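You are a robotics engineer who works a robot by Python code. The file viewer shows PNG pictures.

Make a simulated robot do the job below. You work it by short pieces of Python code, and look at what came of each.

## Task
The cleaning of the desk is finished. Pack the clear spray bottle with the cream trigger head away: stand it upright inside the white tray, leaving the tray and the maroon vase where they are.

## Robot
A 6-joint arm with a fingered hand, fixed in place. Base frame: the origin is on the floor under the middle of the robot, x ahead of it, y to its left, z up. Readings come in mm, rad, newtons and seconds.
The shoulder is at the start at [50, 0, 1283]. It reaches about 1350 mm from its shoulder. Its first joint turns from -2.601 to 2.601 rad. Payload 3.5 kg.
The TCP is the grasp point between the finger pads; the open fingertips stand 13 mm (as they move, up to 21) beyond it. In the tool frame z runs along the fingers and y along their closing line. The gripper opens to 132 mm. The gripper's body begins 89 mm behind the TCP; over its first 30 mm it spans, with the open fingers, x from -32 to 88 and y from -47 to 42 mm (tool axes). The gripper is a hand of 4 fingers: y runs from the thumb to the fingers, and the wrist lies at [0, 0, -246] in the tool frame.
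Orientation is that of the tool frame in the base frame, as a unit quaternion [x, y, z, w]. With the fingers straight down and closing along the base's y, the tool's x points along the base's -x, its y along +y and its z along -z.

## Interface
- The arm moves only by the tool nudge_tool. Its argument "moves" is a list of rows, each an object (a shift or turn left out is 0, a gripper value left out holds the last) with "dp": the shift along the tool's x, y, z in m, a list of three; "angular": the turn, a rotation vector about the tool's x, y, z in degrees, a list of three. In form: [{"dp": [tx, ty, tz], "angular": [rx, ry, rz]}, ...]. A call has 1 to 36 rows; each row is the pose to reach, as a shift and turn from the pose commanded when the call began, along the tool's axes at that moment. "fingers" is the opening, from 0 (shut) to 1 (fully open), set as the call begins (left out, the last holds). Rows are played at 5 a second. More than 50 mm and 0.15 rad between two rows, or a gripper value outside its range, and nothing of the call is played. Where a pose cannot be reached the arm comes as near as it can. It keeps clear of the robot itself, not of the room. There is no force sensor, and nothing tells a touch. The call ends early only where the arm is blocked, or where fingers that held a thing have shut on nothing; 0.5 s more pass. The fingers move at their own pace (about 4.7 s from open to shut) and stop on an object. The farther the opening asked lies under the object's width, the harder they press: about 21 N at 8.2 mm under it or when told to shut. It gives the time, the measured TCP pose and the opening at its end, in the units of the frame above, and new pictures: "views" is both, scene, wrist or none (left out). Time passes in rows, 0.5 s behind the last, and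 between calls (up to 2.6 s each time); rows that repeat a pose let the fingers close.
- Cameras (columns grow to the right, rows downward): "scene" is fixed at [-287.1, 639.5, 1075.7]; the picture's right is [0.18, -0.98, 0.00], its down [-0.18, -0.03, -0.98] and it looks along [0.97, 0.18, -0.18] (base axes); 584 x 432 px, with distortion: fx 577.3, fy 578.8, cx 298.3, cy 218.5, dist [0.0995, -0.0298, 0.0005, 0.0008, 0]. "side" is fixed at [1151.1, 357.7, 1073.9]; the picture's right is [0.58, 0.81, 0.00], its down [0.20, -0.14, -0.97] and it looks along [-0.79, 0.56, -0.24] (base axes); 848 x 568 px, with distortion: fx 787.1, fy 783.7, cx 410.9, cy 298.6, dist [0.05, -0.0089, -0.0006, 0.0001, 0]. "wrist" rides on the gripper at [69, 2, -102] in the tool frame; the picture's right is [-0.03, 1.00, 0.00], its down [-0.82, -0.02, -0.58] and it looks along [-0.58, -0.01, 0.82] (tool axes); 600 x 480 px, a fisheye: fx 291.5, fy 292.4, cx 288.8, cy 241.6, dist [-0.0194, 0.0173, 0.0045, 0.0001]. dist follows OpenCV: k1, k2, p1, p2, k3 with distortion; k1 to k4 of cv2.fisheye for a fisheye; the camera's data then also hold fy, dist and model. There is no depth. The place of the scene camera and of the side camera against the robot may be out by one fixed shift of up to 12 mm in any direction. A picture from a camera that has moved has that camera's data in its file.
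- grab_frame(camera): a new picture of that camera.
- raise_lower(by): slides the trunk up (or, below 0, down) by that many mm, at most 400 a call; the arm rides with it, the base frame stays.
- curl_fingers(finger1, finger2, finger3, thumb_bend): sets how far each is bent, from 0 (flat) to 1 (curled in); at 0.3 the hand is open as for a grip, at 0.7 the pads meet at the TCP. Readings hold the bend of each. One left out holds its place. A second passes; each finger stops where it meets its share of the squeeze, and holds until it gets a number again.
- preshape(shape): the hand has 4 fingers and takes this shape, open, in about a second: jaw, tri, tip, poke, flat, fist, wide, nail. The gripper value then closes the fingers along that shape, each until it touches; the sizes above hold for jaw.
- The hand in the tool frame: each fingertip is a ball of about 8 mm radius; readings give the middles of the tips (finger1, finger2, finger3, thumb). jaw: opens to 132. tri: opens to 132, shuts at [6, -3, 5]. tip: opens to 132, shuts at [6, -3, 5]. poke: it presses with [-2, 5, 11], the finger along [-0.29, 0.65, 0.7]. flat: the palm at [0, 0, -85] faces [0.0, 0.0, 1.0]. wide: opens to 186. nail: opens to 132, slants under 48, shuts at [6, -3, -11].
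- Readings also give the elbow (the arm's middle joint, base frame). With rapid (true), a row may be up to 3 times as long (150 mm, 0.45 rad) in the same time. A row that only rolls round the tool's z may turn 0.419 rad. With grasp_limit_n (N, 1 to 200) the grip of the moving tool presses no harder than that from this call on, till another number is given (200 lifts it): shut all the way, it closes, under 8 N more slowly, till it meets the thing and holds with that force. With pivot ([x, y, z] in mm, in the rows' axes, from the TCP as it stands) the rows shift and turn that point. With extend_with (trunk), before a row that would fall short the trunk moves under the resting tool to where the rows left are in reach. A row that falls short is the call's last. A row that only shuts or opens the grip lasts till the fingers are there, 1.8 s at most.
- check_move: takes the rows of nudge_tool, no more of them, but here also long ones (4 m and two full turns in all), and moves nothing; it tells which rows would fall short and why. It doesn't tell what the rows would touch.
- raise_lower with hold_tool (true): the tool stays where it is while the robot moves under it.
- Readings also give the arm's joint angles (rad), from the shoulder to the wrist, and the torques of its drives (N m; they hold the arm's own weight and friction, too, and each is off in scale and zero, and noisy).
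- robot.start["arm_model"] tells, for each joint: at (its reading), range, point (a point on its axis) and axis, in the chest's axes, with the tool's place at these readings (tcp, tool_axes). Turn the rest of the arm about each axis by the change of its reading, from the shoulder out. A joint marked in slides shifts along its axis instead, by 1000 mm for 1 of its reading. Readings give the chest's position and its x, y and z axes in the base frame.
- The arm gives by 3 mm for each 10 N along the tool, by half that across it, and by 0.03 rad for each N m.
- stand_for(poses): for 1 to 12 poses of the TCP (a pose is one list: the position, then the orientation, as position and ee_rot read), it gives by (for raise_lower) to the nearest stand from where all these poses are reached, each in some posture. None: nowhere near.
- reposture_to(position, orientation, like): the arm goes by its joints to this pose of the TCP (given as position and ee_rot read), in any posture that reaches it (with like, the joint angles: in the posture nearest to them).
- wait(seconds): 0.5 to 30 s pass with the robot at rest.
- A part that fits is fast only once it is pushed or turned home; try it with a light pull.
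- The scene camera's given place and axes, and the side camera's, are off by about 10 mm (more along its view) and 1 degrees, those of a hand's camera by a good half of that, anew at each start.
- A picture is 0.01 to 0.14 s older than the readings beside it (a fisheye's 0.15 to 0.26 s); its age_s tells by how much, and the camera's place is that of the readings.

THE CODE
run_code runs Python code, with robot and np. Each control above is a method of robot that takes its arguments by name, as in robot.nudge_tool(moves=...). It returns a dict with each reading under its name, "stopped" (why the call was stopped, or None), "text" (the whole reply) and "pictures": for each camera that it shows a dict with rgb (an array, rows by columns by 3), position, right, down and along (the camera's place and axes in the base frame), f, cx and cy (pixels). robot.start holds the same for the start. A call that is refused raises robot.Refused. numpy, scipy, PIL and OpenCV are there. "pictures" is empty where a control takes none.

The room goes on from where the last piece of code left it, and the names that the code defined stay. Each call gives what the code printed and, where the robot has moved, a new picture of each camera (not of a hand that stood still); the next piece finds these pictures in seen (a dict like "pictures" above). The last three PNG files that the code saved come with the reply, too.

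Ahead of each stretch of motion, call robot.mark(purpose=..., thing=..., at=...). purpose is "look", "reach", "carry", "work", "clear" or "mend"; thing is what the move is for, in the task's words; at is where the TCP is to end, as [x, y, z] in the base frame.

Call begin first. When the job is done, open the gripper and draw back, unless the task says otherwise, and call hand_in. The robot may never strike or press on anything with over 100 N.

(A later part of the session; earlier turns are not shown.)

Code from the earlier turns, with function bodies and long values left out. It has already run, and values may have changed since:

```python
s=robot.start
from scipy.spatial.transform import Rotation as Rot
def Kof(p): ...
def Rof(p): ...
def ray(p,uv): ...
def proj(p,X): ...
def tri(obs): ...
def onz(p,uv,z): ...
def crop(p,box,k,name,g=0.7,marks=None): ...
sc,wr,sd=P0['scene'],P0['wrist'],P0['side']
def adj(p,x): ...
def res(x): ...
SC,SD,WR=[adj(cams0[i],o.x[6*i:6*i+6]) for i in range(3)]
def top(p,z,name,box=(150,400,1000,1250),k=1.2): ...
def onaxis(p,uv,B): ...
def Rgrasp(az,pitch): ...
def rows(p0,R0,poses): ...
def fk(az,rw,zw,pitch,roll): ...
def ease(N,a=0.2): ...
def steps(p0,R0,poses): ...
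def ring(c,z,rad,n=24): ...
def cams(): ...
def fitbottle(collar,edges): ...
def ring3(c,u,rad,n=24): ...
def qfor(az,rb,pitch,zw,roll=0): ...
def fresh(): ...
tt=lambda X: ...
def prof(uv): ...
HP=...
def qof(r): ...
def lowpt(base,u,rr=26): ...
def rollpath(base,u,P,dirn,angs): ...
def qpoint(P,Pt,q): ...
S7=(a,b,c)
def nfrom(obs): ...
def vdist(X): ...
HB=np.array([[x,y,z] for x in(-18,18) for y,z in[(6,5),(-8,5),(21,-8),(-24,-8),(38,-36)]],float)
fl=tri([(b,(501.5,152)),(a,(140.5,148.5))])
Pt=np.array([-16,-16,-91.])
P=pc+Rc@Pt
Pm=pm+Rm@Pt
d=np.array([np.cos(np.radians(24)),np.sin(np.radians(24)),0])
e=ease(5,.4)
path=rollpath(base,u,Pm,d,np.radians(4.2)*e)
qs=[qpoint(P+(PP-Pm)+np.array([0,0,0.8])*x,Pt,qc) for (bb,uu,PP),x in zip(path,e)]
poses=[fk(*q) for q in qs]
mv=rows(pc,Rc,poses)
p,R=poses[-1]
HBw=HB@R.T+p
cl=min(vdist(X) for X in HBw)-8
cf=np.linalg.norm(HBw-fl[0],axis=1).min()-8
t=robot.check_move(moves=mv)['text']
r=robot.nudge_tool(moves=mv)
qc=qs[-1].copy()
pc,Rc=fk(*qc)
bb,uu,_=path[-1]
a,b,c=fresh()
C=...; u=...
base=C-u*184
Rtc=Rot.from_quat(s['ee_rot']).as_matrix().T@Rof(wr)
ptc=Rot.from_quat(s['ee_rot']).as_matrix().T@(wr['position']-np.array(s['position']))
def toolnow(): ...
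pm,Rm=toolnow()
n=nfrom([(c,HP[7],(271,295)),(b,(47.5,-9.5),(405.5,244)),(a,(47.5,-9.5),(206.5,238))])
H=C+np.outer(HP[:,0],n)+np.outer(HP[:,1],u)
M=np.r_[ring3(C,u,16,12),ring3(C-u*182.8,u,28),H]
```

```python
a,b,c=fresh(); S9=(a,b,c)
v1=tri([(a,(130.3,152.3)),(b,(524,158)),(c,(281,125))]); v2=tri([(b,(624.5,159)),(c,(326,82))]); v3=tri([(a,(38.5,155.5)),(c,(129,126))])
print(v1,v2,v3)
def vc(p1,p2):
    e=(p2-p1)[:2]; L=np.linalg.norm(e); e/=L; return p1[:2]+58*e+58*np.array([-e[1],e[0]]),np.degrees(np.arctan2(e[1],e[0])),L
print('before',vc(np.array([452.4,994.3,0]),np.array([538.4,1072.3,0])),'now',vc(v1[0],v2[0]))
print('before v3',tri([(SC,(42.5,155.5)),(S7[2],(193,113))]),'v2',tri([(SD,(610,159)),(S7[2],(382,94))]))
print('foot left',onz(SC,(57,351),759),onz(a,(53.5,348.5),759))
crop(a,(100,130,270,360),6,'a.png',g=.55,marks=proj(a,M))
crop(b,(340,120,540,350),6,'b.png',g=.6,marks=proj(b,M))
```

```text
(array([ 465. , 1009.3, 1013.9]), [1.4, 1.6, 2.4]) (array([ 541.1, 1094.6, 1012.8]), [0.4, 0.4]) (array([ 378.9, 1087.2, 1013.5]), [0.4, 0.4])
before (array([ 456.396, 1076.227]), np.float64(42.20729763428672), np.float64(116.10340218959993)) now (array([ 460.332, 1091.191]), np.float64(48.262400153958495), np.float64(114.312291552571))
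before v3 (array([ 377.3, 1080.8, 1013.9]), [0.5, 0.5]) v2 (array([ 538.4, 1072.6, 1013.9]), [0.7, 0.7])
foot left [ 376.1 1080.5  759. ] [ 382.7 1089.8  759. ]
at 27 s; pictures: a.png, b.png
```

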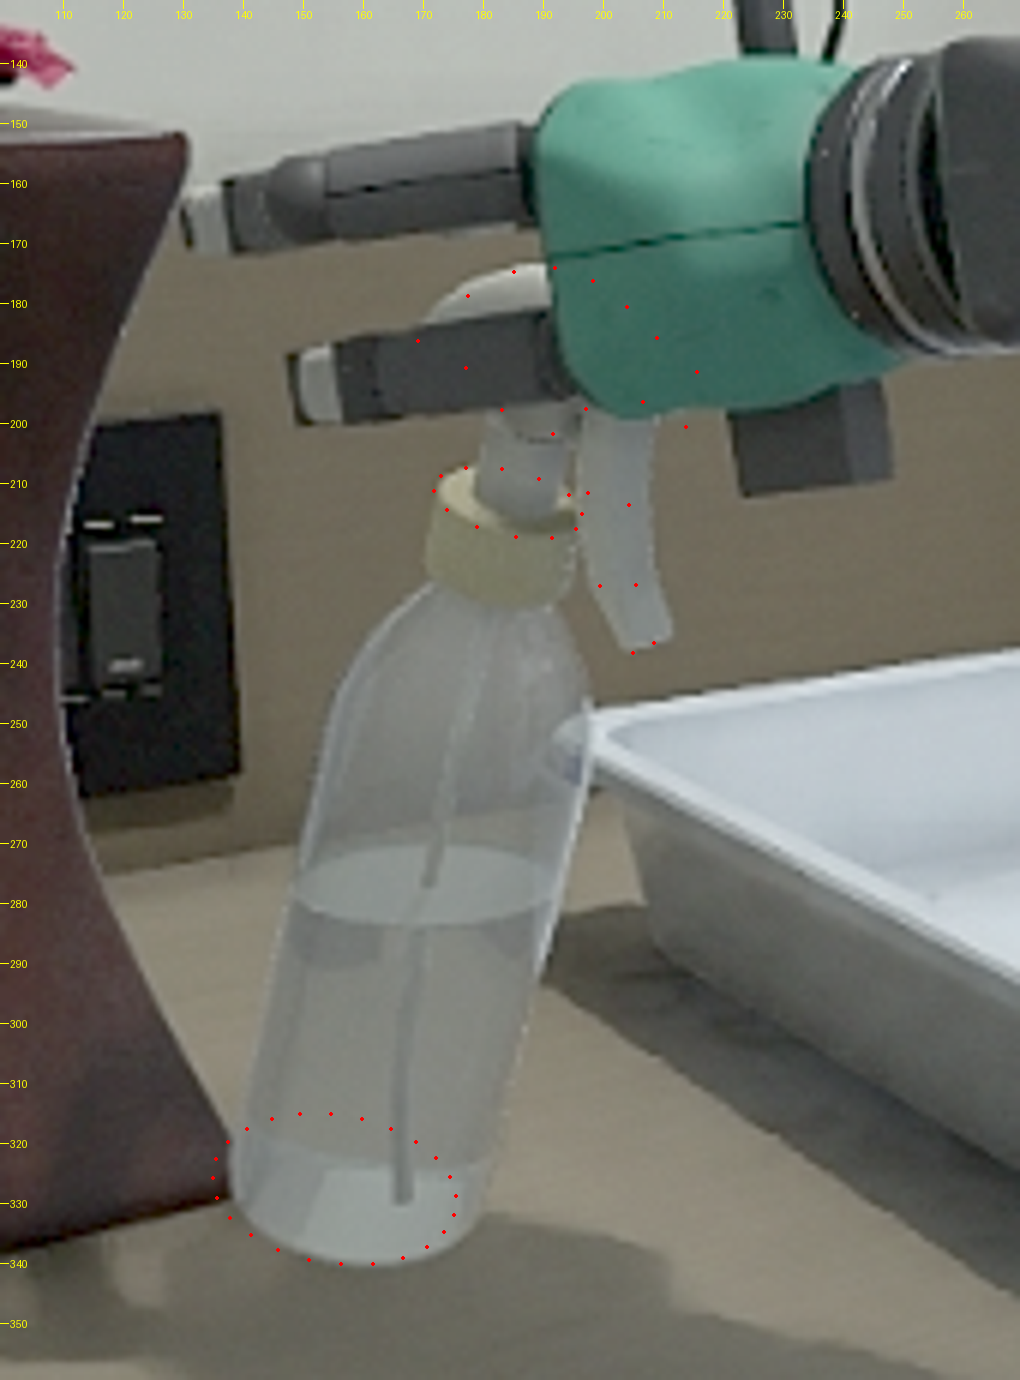

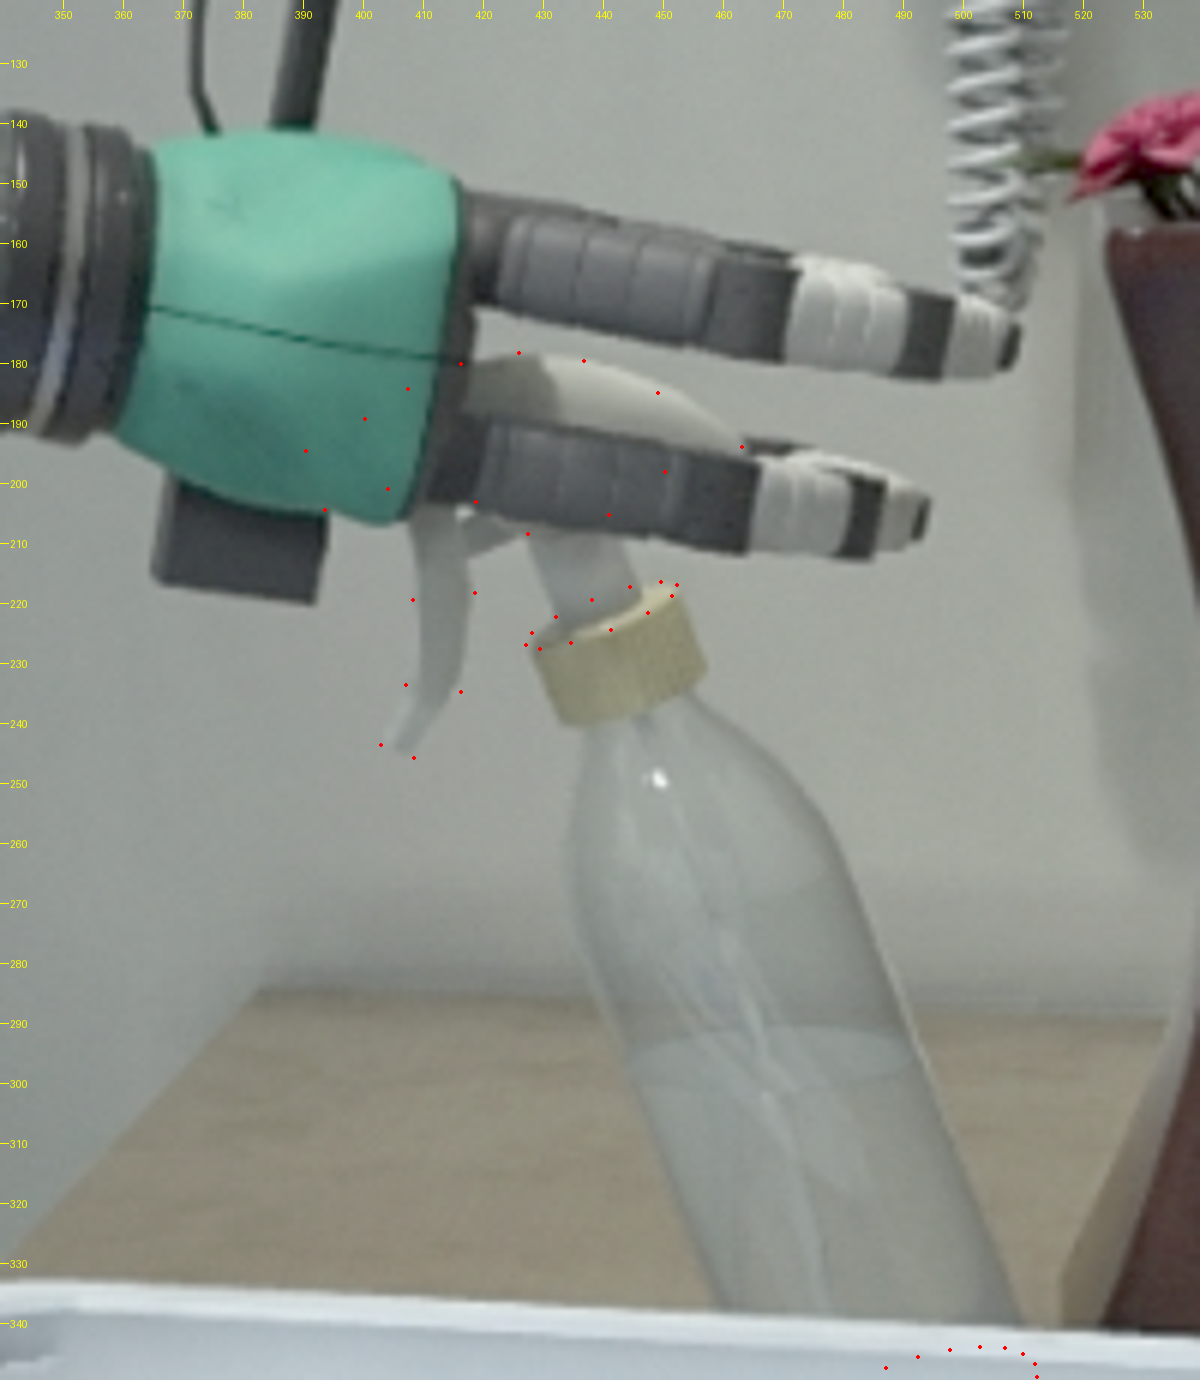

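```python
C,u=fitbottle([(b,(440,221.7)),(a,(184.5,212.7))],
 [(b,(436,277),-1),(b,(447,304),-1),(b,(459.5,336),-1),(b,(481.5,267),1),(b,(494,299),1),(b,(509,338),1),
  (a,(151.5,262),-1),(a,(145.3,289),-1),(a,(138.2,318),-1),(a,(196.6,262),1),(a,(189.8,290),1),(a,(181.5,322),1)])
base=C-u*184; print(C,u,np.degrees(np.arccos(u[2])),base,np.degrees(np.arctan2(u[1],u[0])))
pm,Rm=toolnow()
qc=qof({'ee_rot':Rot.from_matrix(Rm).as_quat(),'position':pm}); pc,Rc=fk(*qc); print(qc)
Pt=np.array([-14,-14,-89.]); P=pc+Rc@Pt
d=-np.r_[u[:2],0]/np.linalg.norm(u[:2])
e=ease(8,.3)
qs=[qpoint(P+d*14*(1-(1-x)**1.5)+np.array([0,0,10.])*x,Pt,qc) for x in e]
poses=[fk(*q) for q in qs]; mv=rows(pc,Rc,poses)
t=robot.check_move(moves=mv)['text']; print(t)
if t.startswith('every row'):
    robot.mark(purpose='mend',thing='clear spray bottle',at=[float(v) for v in poses[-1][0].round()])
    r=robot.nudge_tool(moves=mv); print(r['text'],poses[-1][0])
    qc=qs[-1].copy(); pc,Rc=fk(*qc)
    a,b,c=fresh()
    M=np.r_[ring3(C,u,16,12),ring3(C-u*182.8,u,28)]
    crop(a,(100,130,270,360),6,'a.png',g=.55,marks=proj(a,M))
    crop(b,(340,120,540,350),6,'b.png',g=.6,marks=proj(b,M))
```

```text
res [-0.2  0.1  0.8  0.1  0.4  0.8  0.7 -1.1 -0.6 -0.2  0.1 -0.3 -1.3  0.7  1.   0.8] rad 28.494450641786575
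[420.83  916.814 939.974] [-0.178 -0.317  0.931] 21.330516015529604 [453.501 975.228 768.579] -119.21834262908992
[   1.176  798.402 1023.821    0.172    0.   ]
every row is in reach
fingertips at the last pose, as now bent (base frame): [[490.0, 966.0, 1013.0], [462.0, 972.0, 978.0], [450.0, 977.0, 979.0], [431.0, 991.0, 1016.0]]
t: 28.4
position: [457.1, 970.9, 997.0]
ee_rot: [0.623, 0.406, 0.552, -0.377]
grip_width: 49.7
shape: fingers
bend: [0.55, 0.71, 0.7, 0.55]
fingertips: [[18.1, 32.2, 5.3], [-17.3, 4.4, 5.2], [-18.4, -8.3, 5.2], [18.6, -32.2, 5.3]]
joint angles: [-1.175, 0.0, 0.161, 0.166, 0.01, -0.106, 1.58]
joint torques: [0.11, 0.02, -0.28, -0.28, 0.09, 1.06, -0.04]
elbow: [324.6, 653.5, 1025.7]
joints allow a turn about the tool's z of: [1.571, -4.538]
trunk travel left (down, up): [-688.0, 282.0]
chest position: [0.4, 0.2, 1023.5]
chest axes: [[1.0, 0.0, 0.0], [0.0, 1.0, 0.0], [0.0, 0.0, 1.0]] [457.089 972.812 997.545]
at 29 s; pictures: scene, wrist, side, a.png, b.png
```

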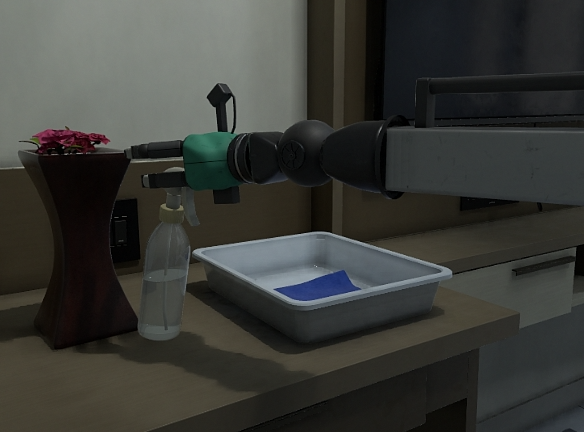

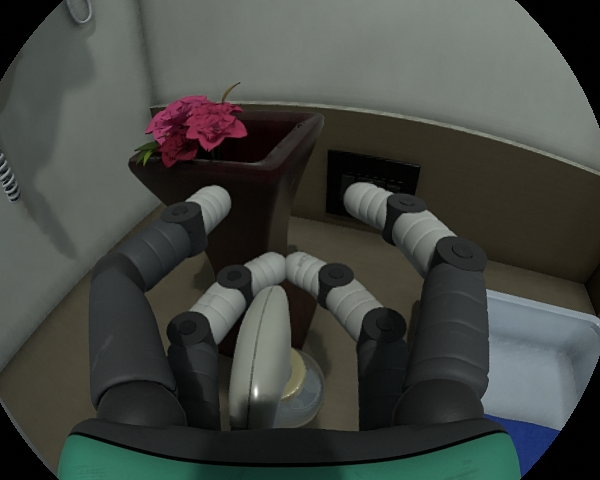

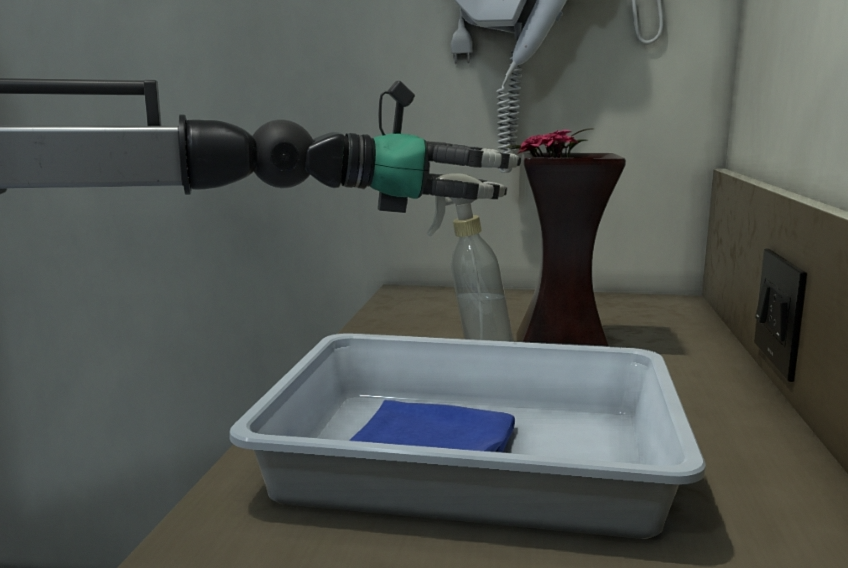

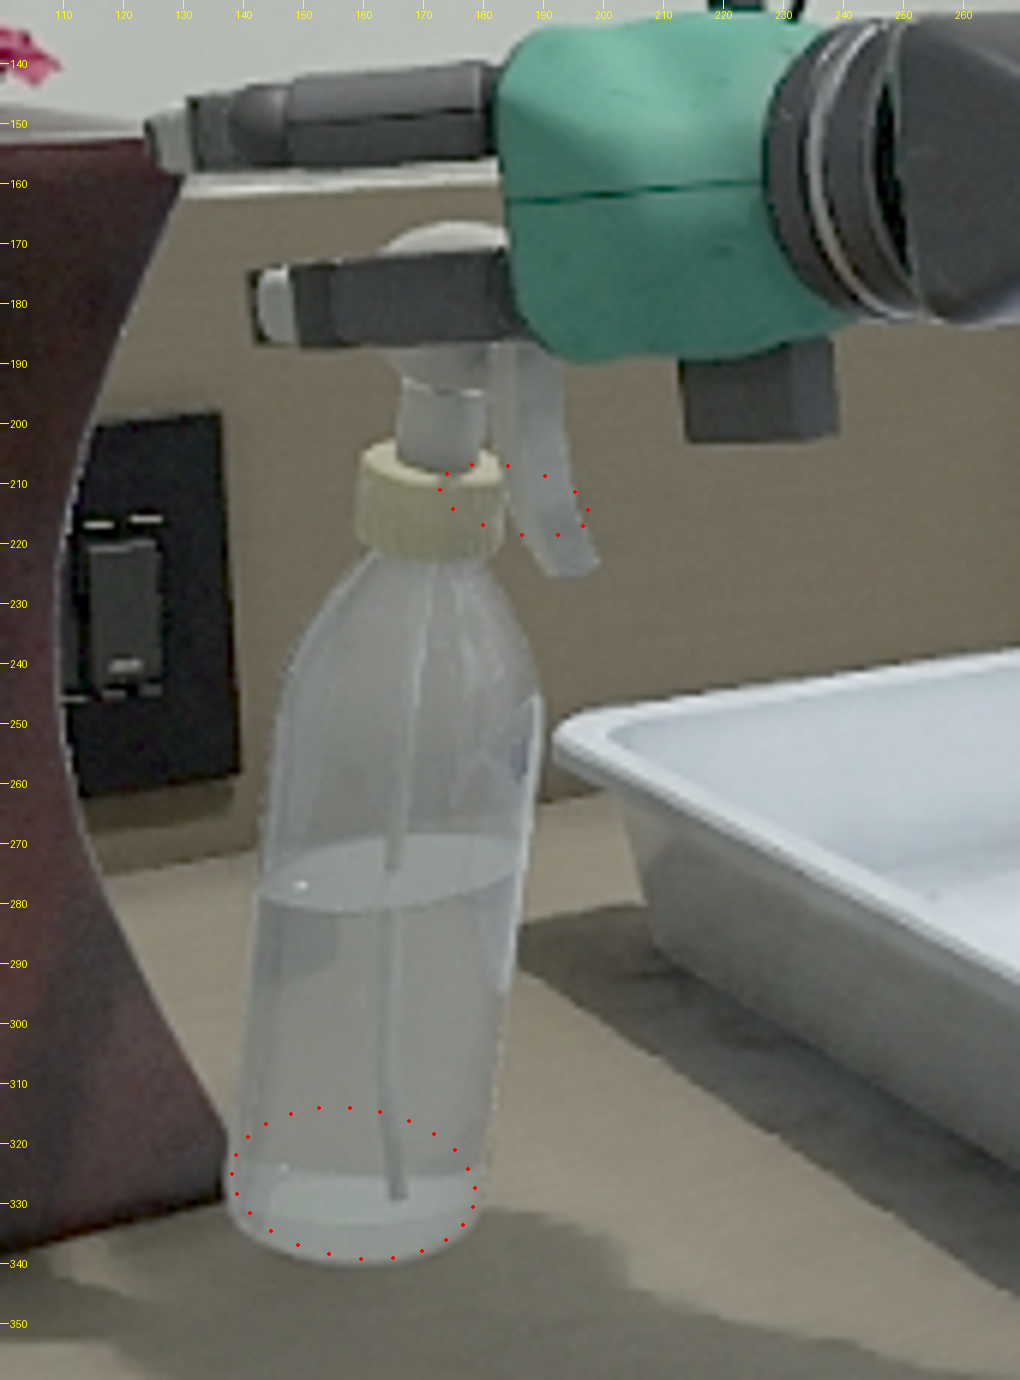

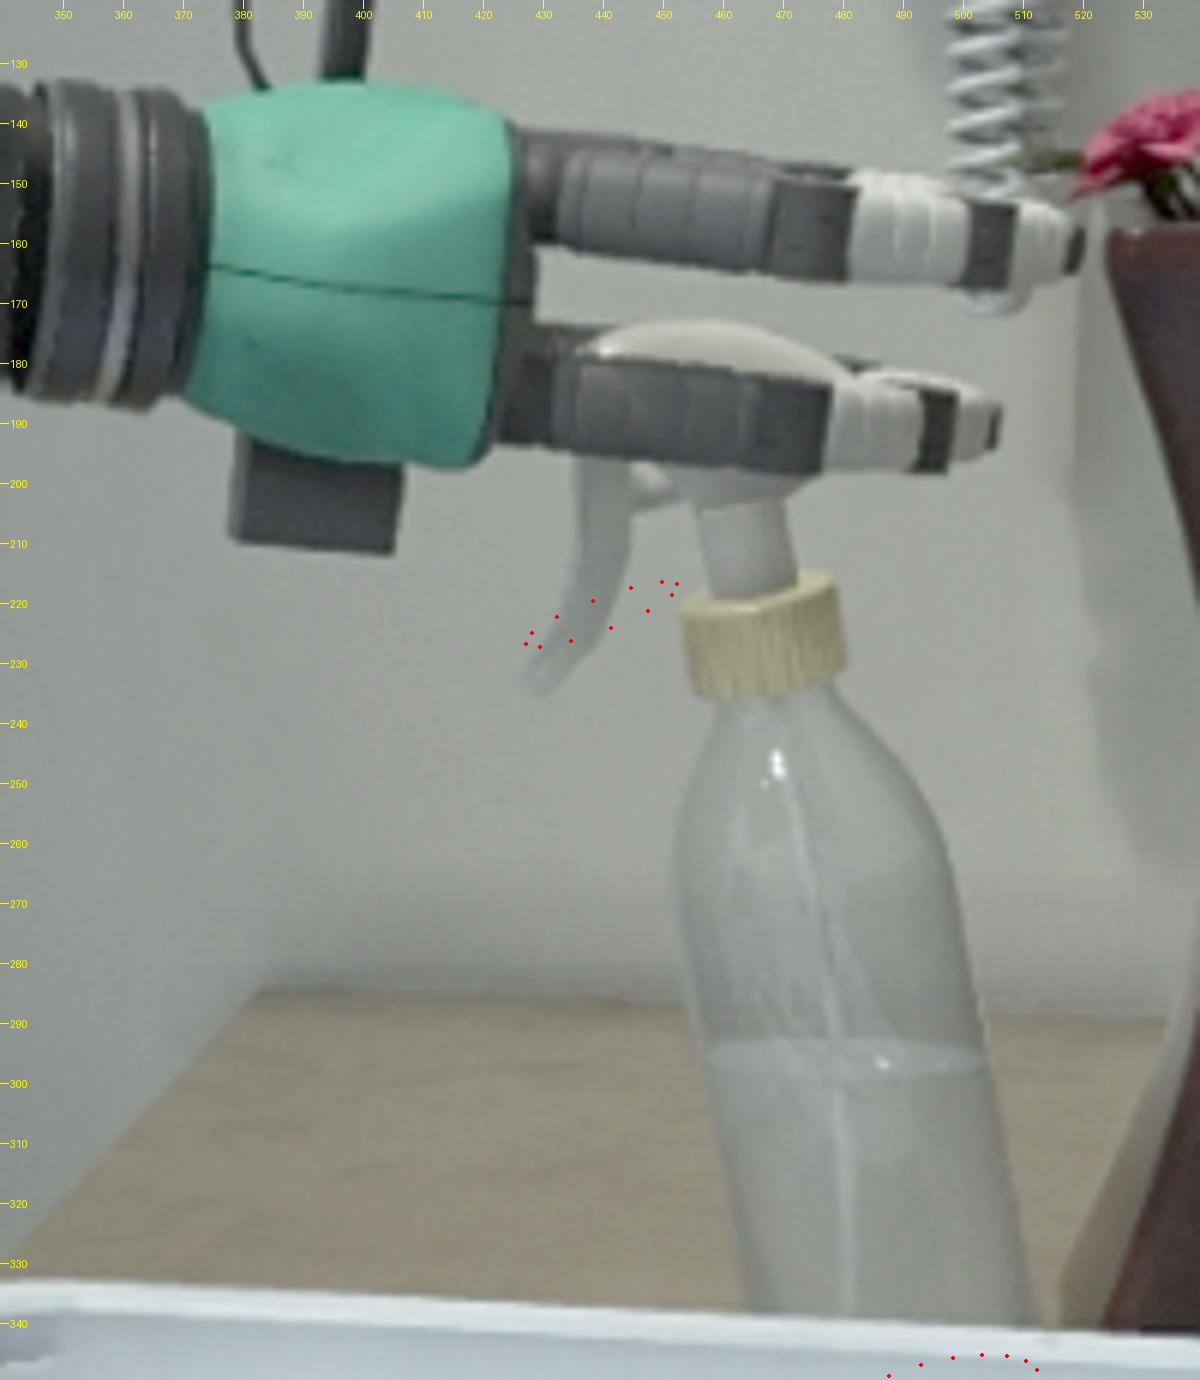

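```python
robot.mark(purpose='mend',thing='clear spray bottle',at=[float(v) for v in pc.round()])
r=robot.curl_fingers(finger2=0.66,finger3=0.66); print(r['fingertips'],r['position'])
r=robot.nudge_tool(moves=[{}],fingers=0.75); print(r['text'])
```

```text
[[18.1, 32.2, 5.3], [-18.2, 14.0, 4.7], [-17.6, -14.3, 4.8], [18.6, -32.2, 5.3]] [457.1, 970.9, 997.0]
t: 30.8
position: [457.1, 970.9, 997.0]
ee_rot: [0.624, 0.405, 0.553, -0.375]
grip_width: 96.7
shape: jaw
bend: [0.4, 0.4, 0.4, 0.42]
fingertips: [[17.6, 56.9, 5.6], [-18.5, 57.5, 5.5], [-17.9, -56.9, 5.6], [18.9, -57.4, 5.8]]
joint angles: [-1.175, 0.0, 0.161, 0.166, 0.01, -0.106, 1.58]
joint torques: [-0.12, -0.01, 0.16, -0.33, 0.01, 1.04, 0.0]
elbow: [324.6, 653.5, 1025.7]
joints allow a turn about the tool's z of: [1.571, -4.538]
trunk travel left (down, up): [-688.0, 282.0]
chest position: [0.4, 0.2, 1023.5]
chest axes: [[1.0, 0.0, 0.0], [0.0, 1.0, 0.0], [0.0, 0.0, 1.0]]
at 31 s; pictures: scene, wrist, side
```

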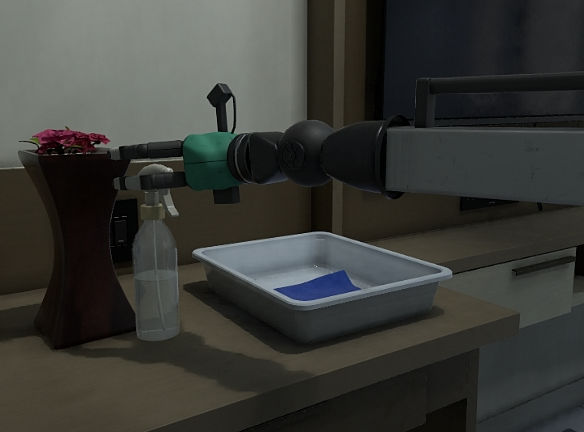

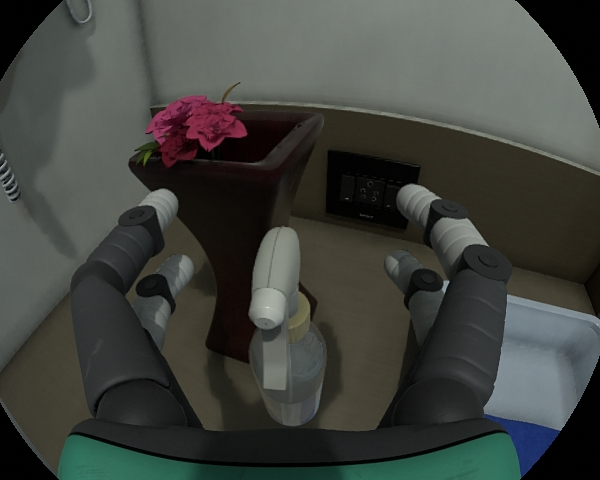

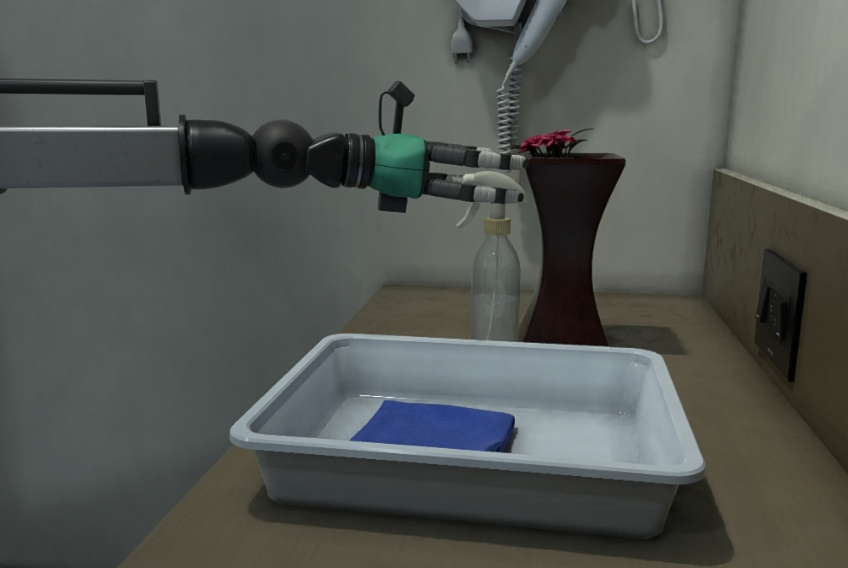

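```python
r10=r
a,b,c=fresh(); S10=(a,b,c)
X=tri([(a,(152,206)),(b,(497.5,219))]); print(X)
B2=X[0][:2]
M=np.r_[ring(B2,760,28),ring(B2,844.2,28),ring(B2,942.8,16,12)]
Rm=Rot.from_quat(r['ee_rot']).as_matrix(); pm=np.array(r['position'])
M=np.r_[M,np.array(r['fingertips'])@Rm.T+pm]
crop(a,(90,130,230,360),6,'a.png',g=.55,marks=proj(a,M))
crop(b,(410,130,560,350),6,'b.png',g=.6,marks=proj(b,M))
crop(c,(140,170,440,450),4,'c.png',g=.55,marks=proj(c,M))
```

```text
(array([454.3, 977.8, 941.7]), [0.3, 0.3])
at 31 s; pictures: a.png, b.png, c.png
```

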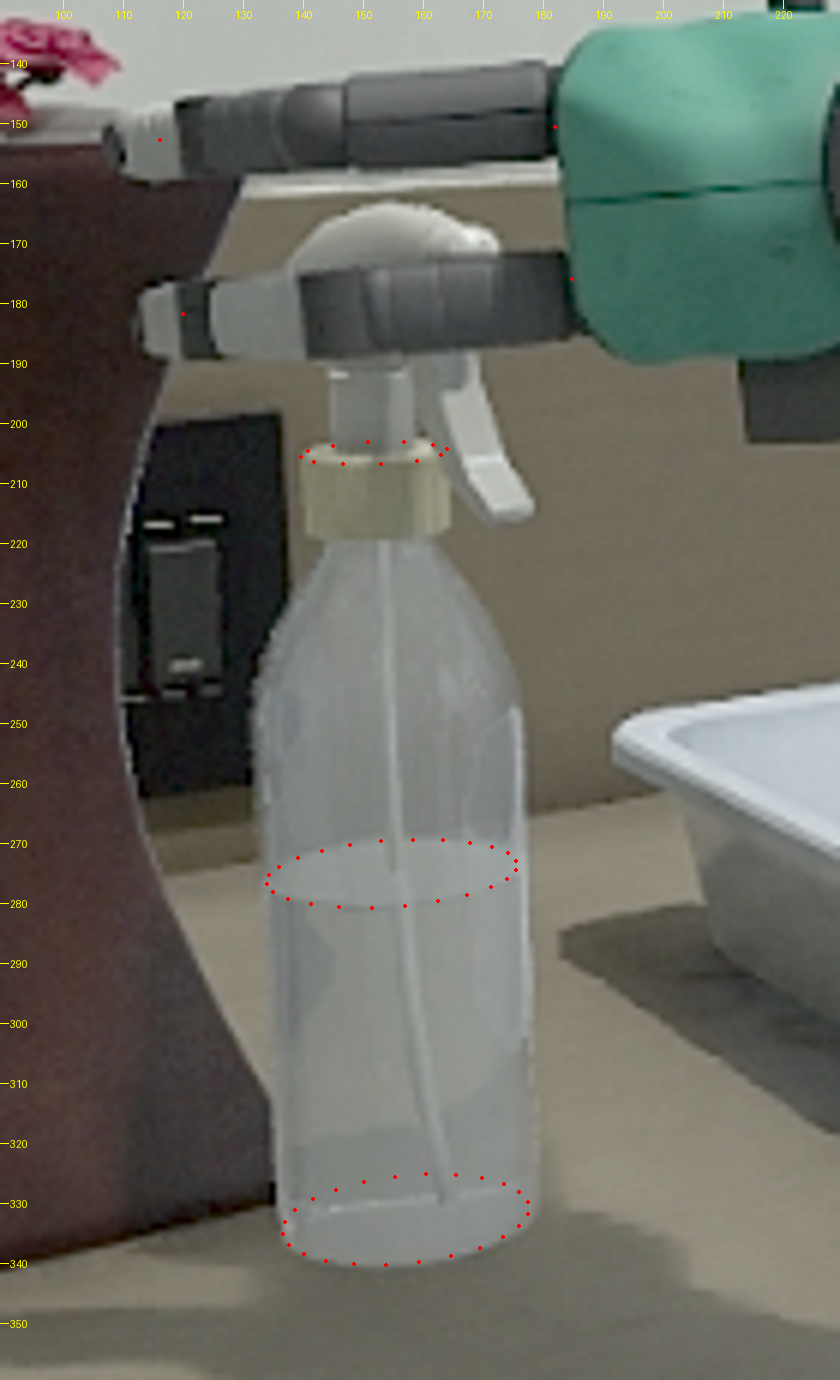

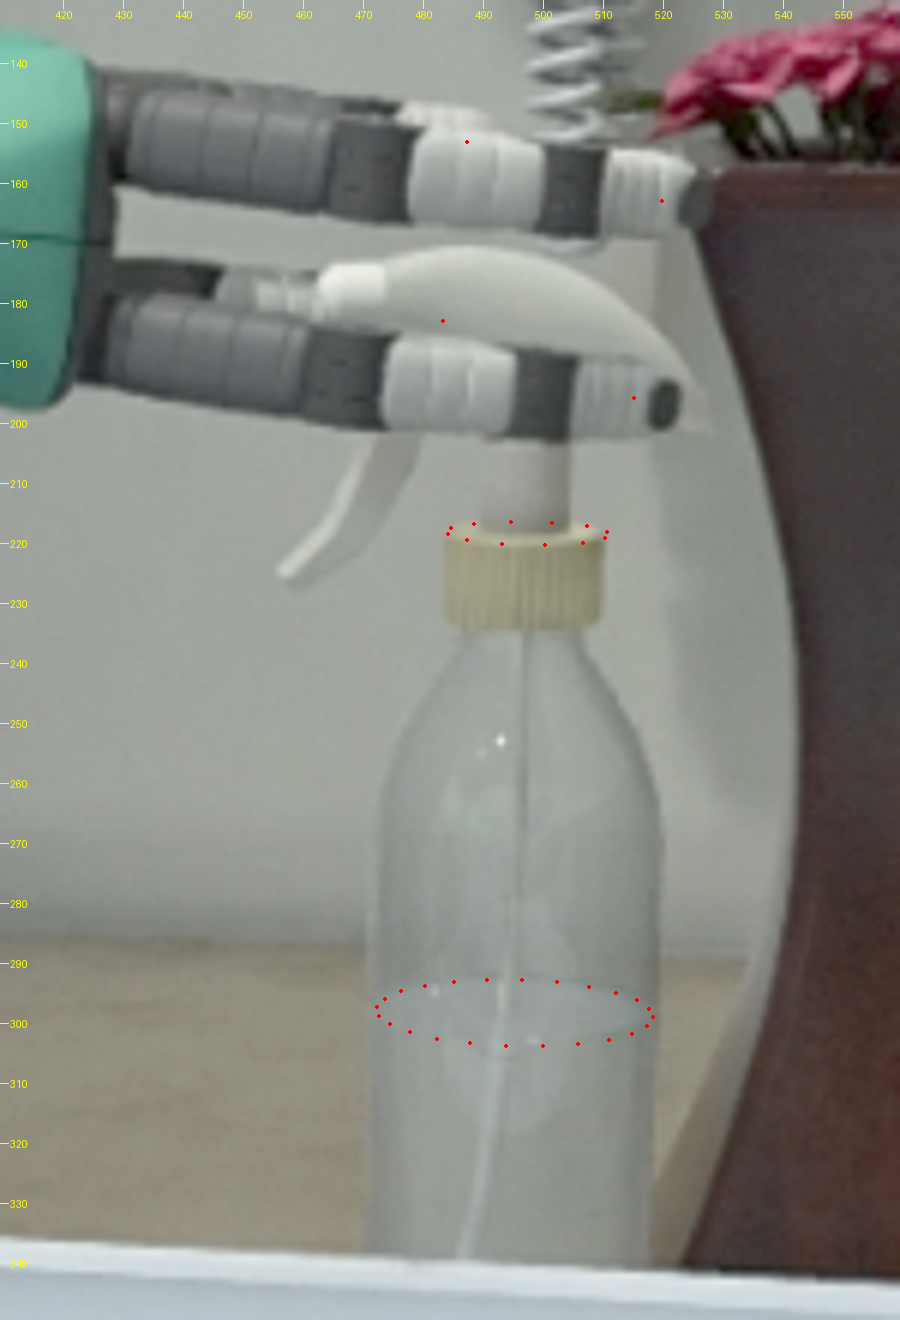

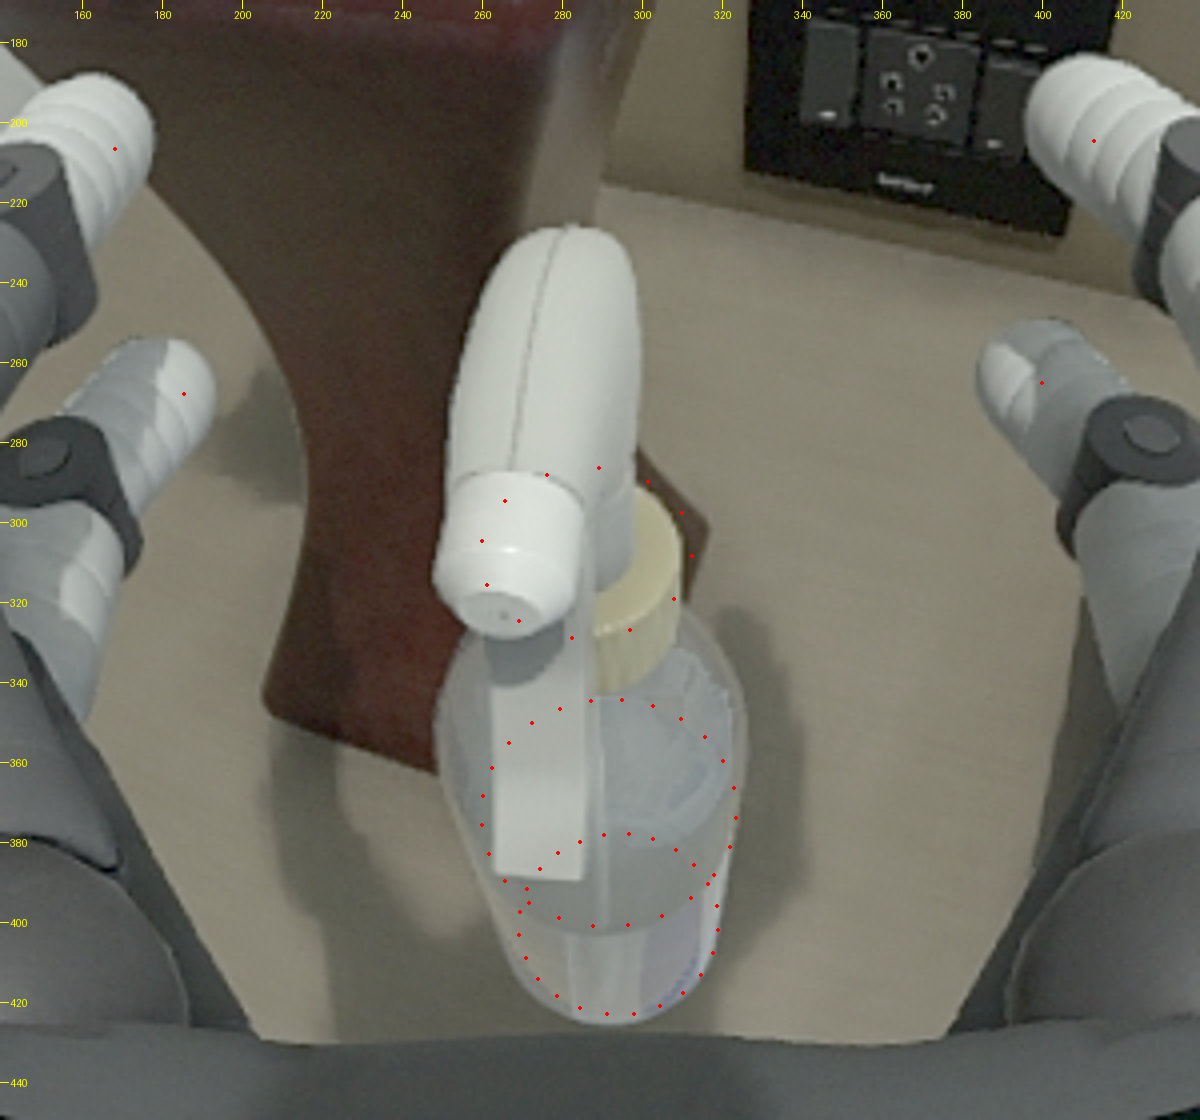

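```python
B2=np.array([453.3,977.3])
robot.mark(purpose='mend',thing='clear spray bottle',at=[457,971,858])
r=robot.raise_lower(by=-139); print(r['text'])
qc[2]-=139; pc,Rc=fk(*qc)
a,b,c=fresh(); S11=(a,b,c); r11=r
Rm=Rot.from_quat(r['ee_rot']).as_matrix(); pm=np.array(r['position'])
M=np.r_[ring(B2,760,28),ring(B2,844.2,28),ring(B2,942.8,16,12),np.array(r['fingertips'])@Rm.T+pm]
crop(a,(90,150,260,360),6,'a.png',g=.55,marks=proj(a,M))
crop(b,(370,160,560,350),6,'b.png',g=.6,marks=proj(b,M))
crop(c,(140,0,440,450),3,'c.png',g=.55,marks=proj(c,M))
print(tt(np.r_[B2,pm[2]]))
```

```text
t: 33.0
position: [455.8, 970.7, 857.5]
ee_rot: [0.623, 0.406, 0.552, -0.376]
grip_width: 96.8
shape: jaw
bend: [0.4, 0.4, 0.4, 0.42]
fingertips: [[17.6, 56.9, 5.6], [-18.5, 57.5, 5.5], [-18.1, -57.8, 5.3], [18.9, -57.4, 5.8]]
joint angles: [-1.175, 0.0, 0.161, 0.166, 0.017, -0.106, 1.573]
joint torques: [-0.41, 0.02, 0.14, 0.21, -0.05, 1.0, 0.05]
elbow: [324.6, 654.4, 884.4]
trunk travel left (down, up): [-549.0, 421.0]
chest position: [0.6, -0.3, 884.4]
chest axes: [[1.0, 0.0, 0.0], [0.0, 1.0, 0.0], [0.0, 0.0, 1.0]]
[ 0.4 -4.9  5.1]
at 33 s; pictures: scene, wrist, side, a.png, b.png, c.png
```

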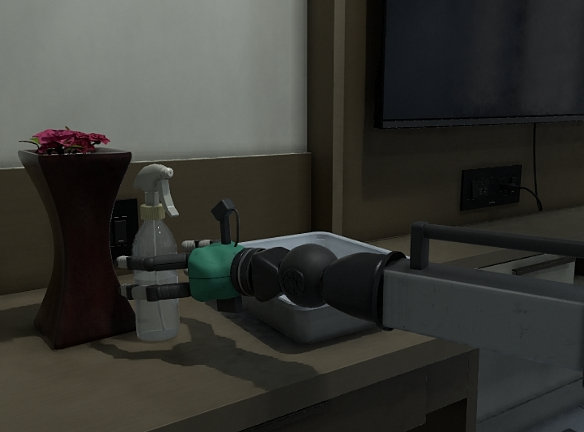

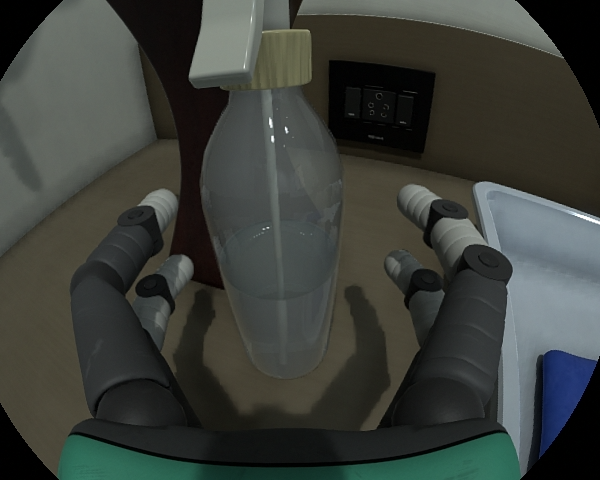

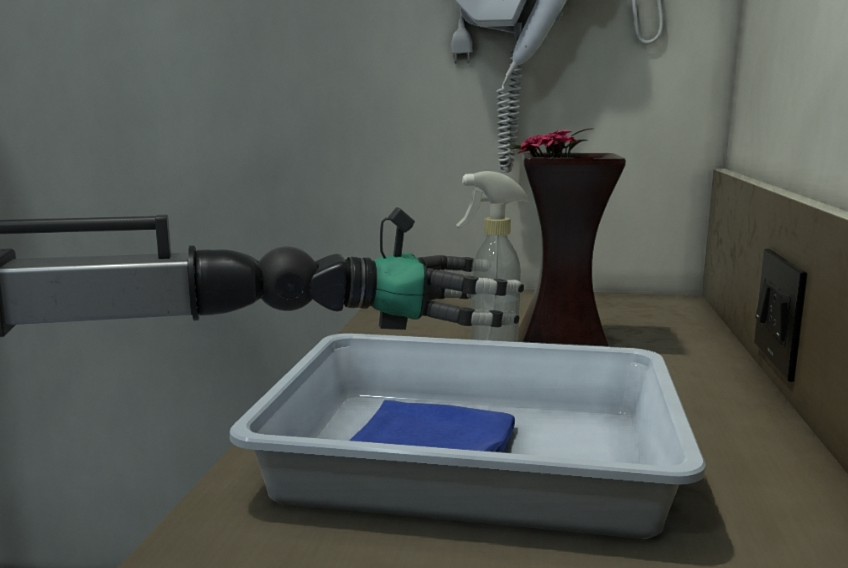

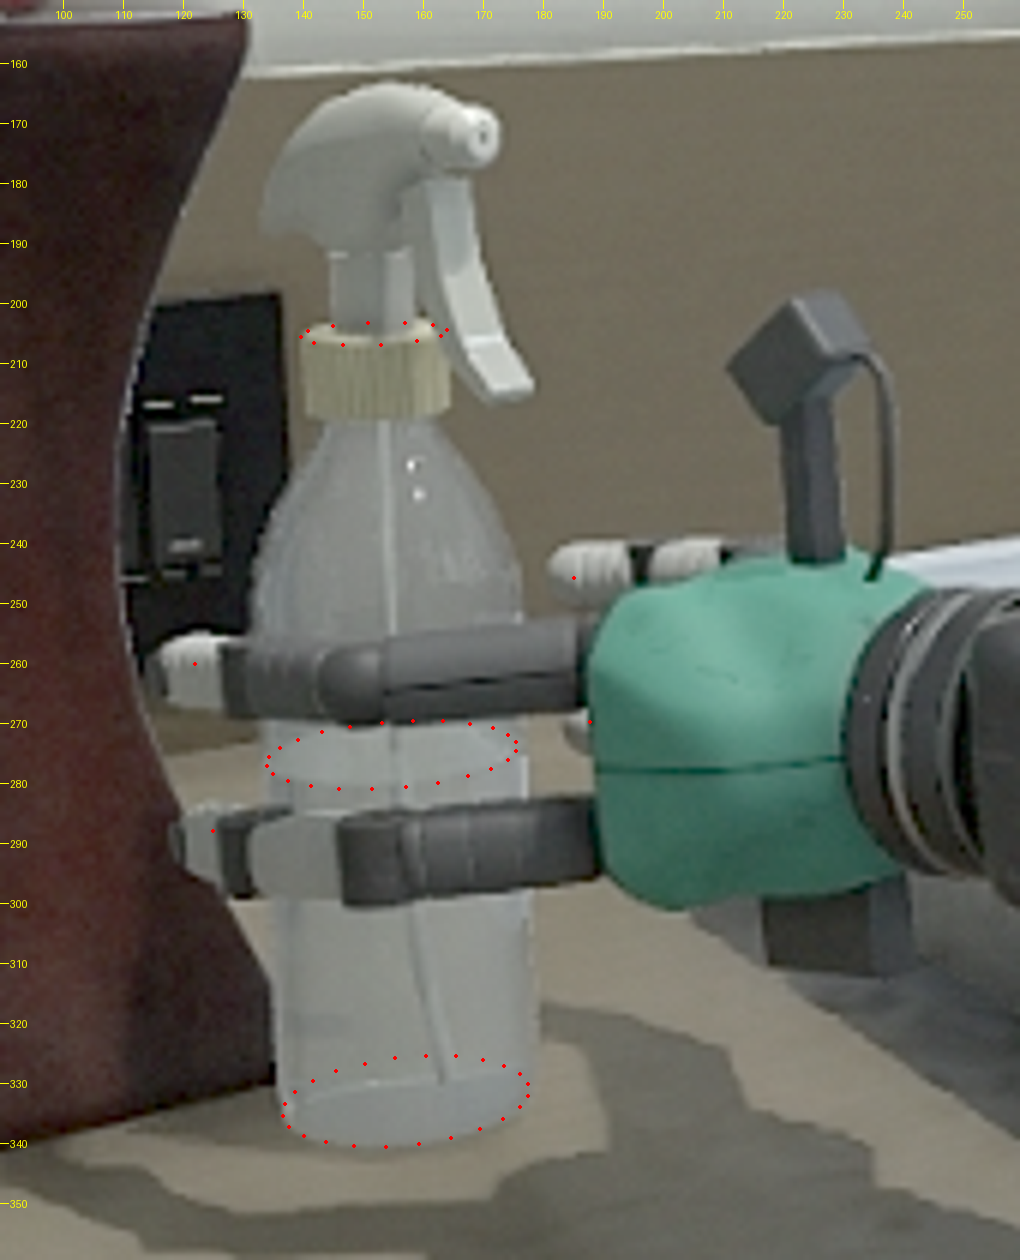

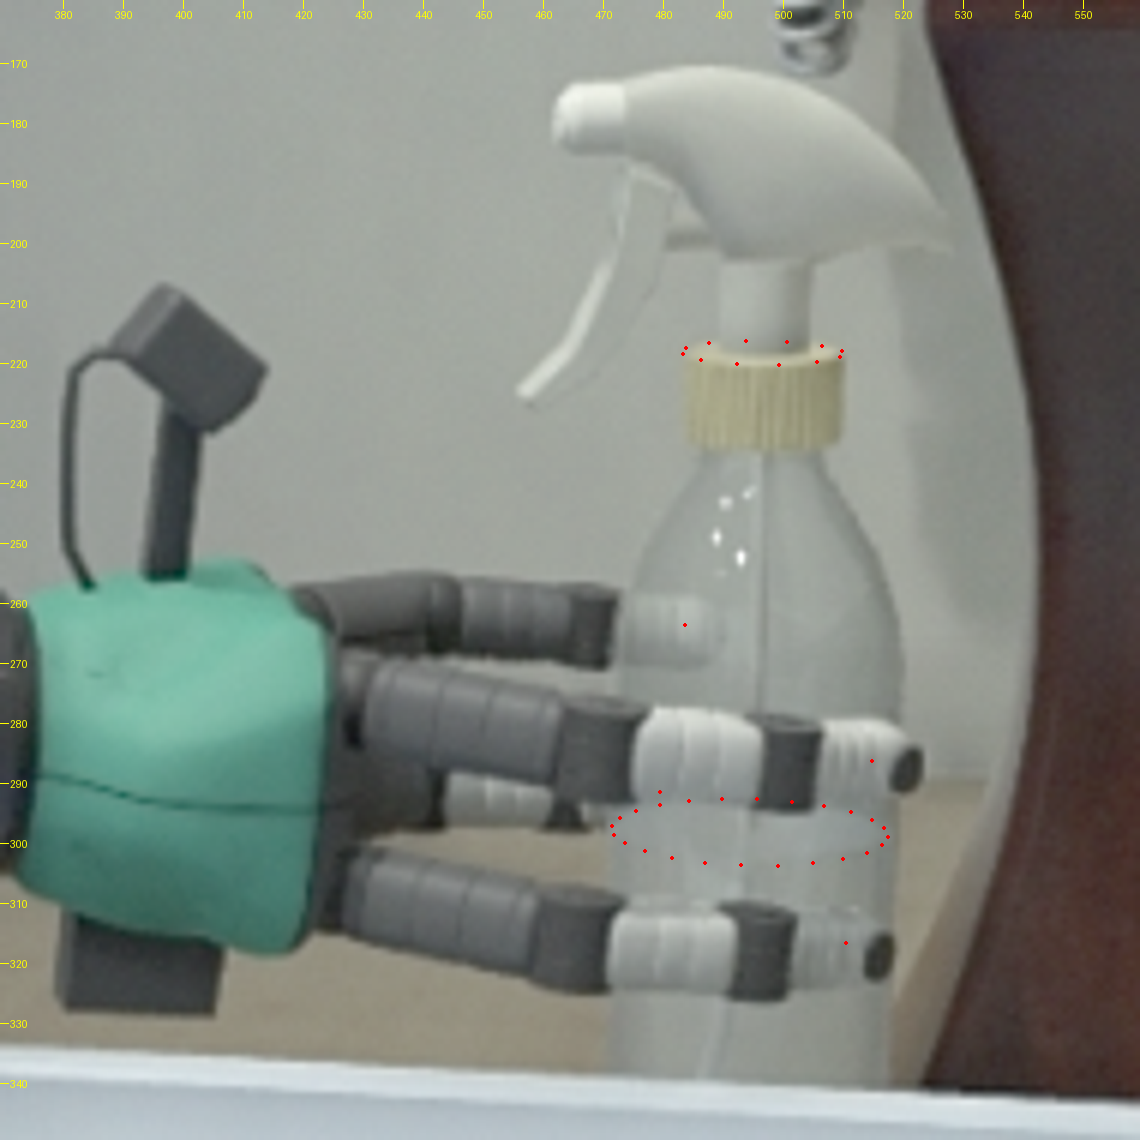

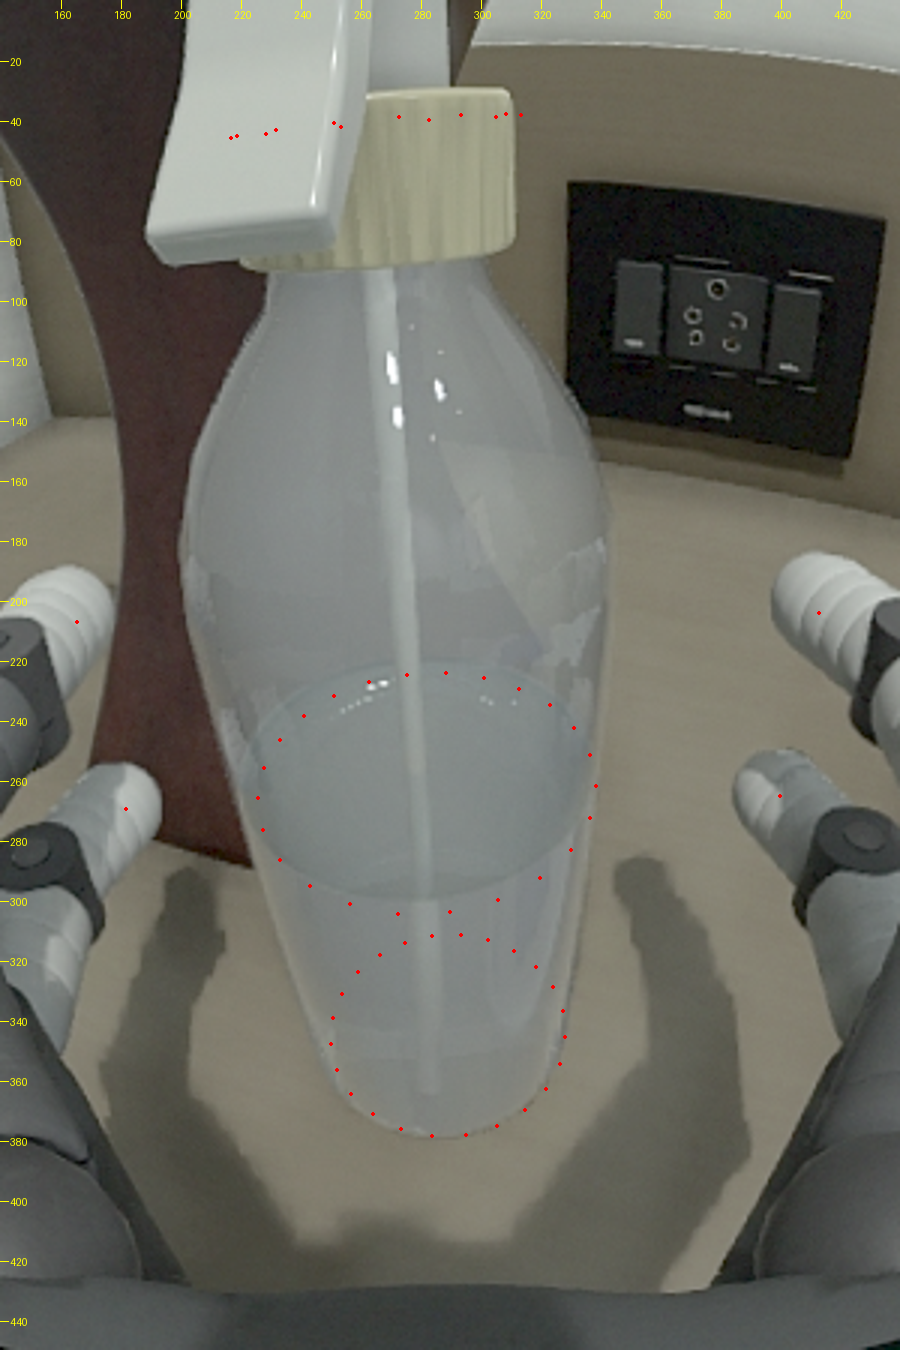

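```python
qg=qc.copy(); qg[0]+=5.3/1055; qg[3]+=np.radians(0.9); qg[1]+=1.0
qs=[qc+(qg-qc)*x for x in ease(3,.5)]
poses=[fk(*q) for q in qs]; poses.append(poses[-1]); mv=rows(pc,Rc,poses)
robot.mark(purpose='reach',thing='clear spray bottle',at=[float(v) for v in poses[-1][0].round()])
r=robot.nudge_tool(moves=mv,fingers=0.0,grasp_limit_n=16); print(r['text'])
qc=qg; pc,Rc=fk(*qc)
a,b,c=fresh()
M=np.r_[ring(B2,760,28),ring(B2,844.2,28),ring(B2,942.8,16,12)]
crop(a,(90,150,260,360),6,'a.png',g=.55,marks=proj(a,M))
crop(b,(370,160,560,350),6,'b.png',g=.6,marks=proj(b,M))
crop(c,(140,0,440,450),3,'c.png',g=.55,marks=proj(c,M))
```

```text
t: 34.2
position: [451.2, 973.7, 854.8]
ee_rot: [0.626, 0.412, 0.545, -0.376]
grip_width: 69.6
shape: jaw
bend: [0.5, 0.5, 0.51, 0.47]
fingertips: [[17.9, 41.0, 4.9], [-17.5, 41.3, 5.1], [-17.7, -39.9, 4.3], [19.5, -45.6, 5.3]]
joint angles: [-1.178, 0.0, 0.162, 0.166, 0.059, -0.122, 1.532]
joint torques: [-0.03, 0.03, -0.14, -0.1, 0.06, 1.04, -0.01]
elbow: [318.5, 655.1, 881.4]
joints allow a turn about the tool's z of: [1.571, -4.538]
trunk travel left (down, up): [-549.0, 421.0]
chest position: [0.6, -0.3, 884.4]
chest axes: [[1.0, 0.0, 0.0], [0.0, 1.0, 0.0], [0.0, 0.0, 1.0]]
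at 35 s; pictures: scene, wrist, side, a.png, b.png, c.png
```

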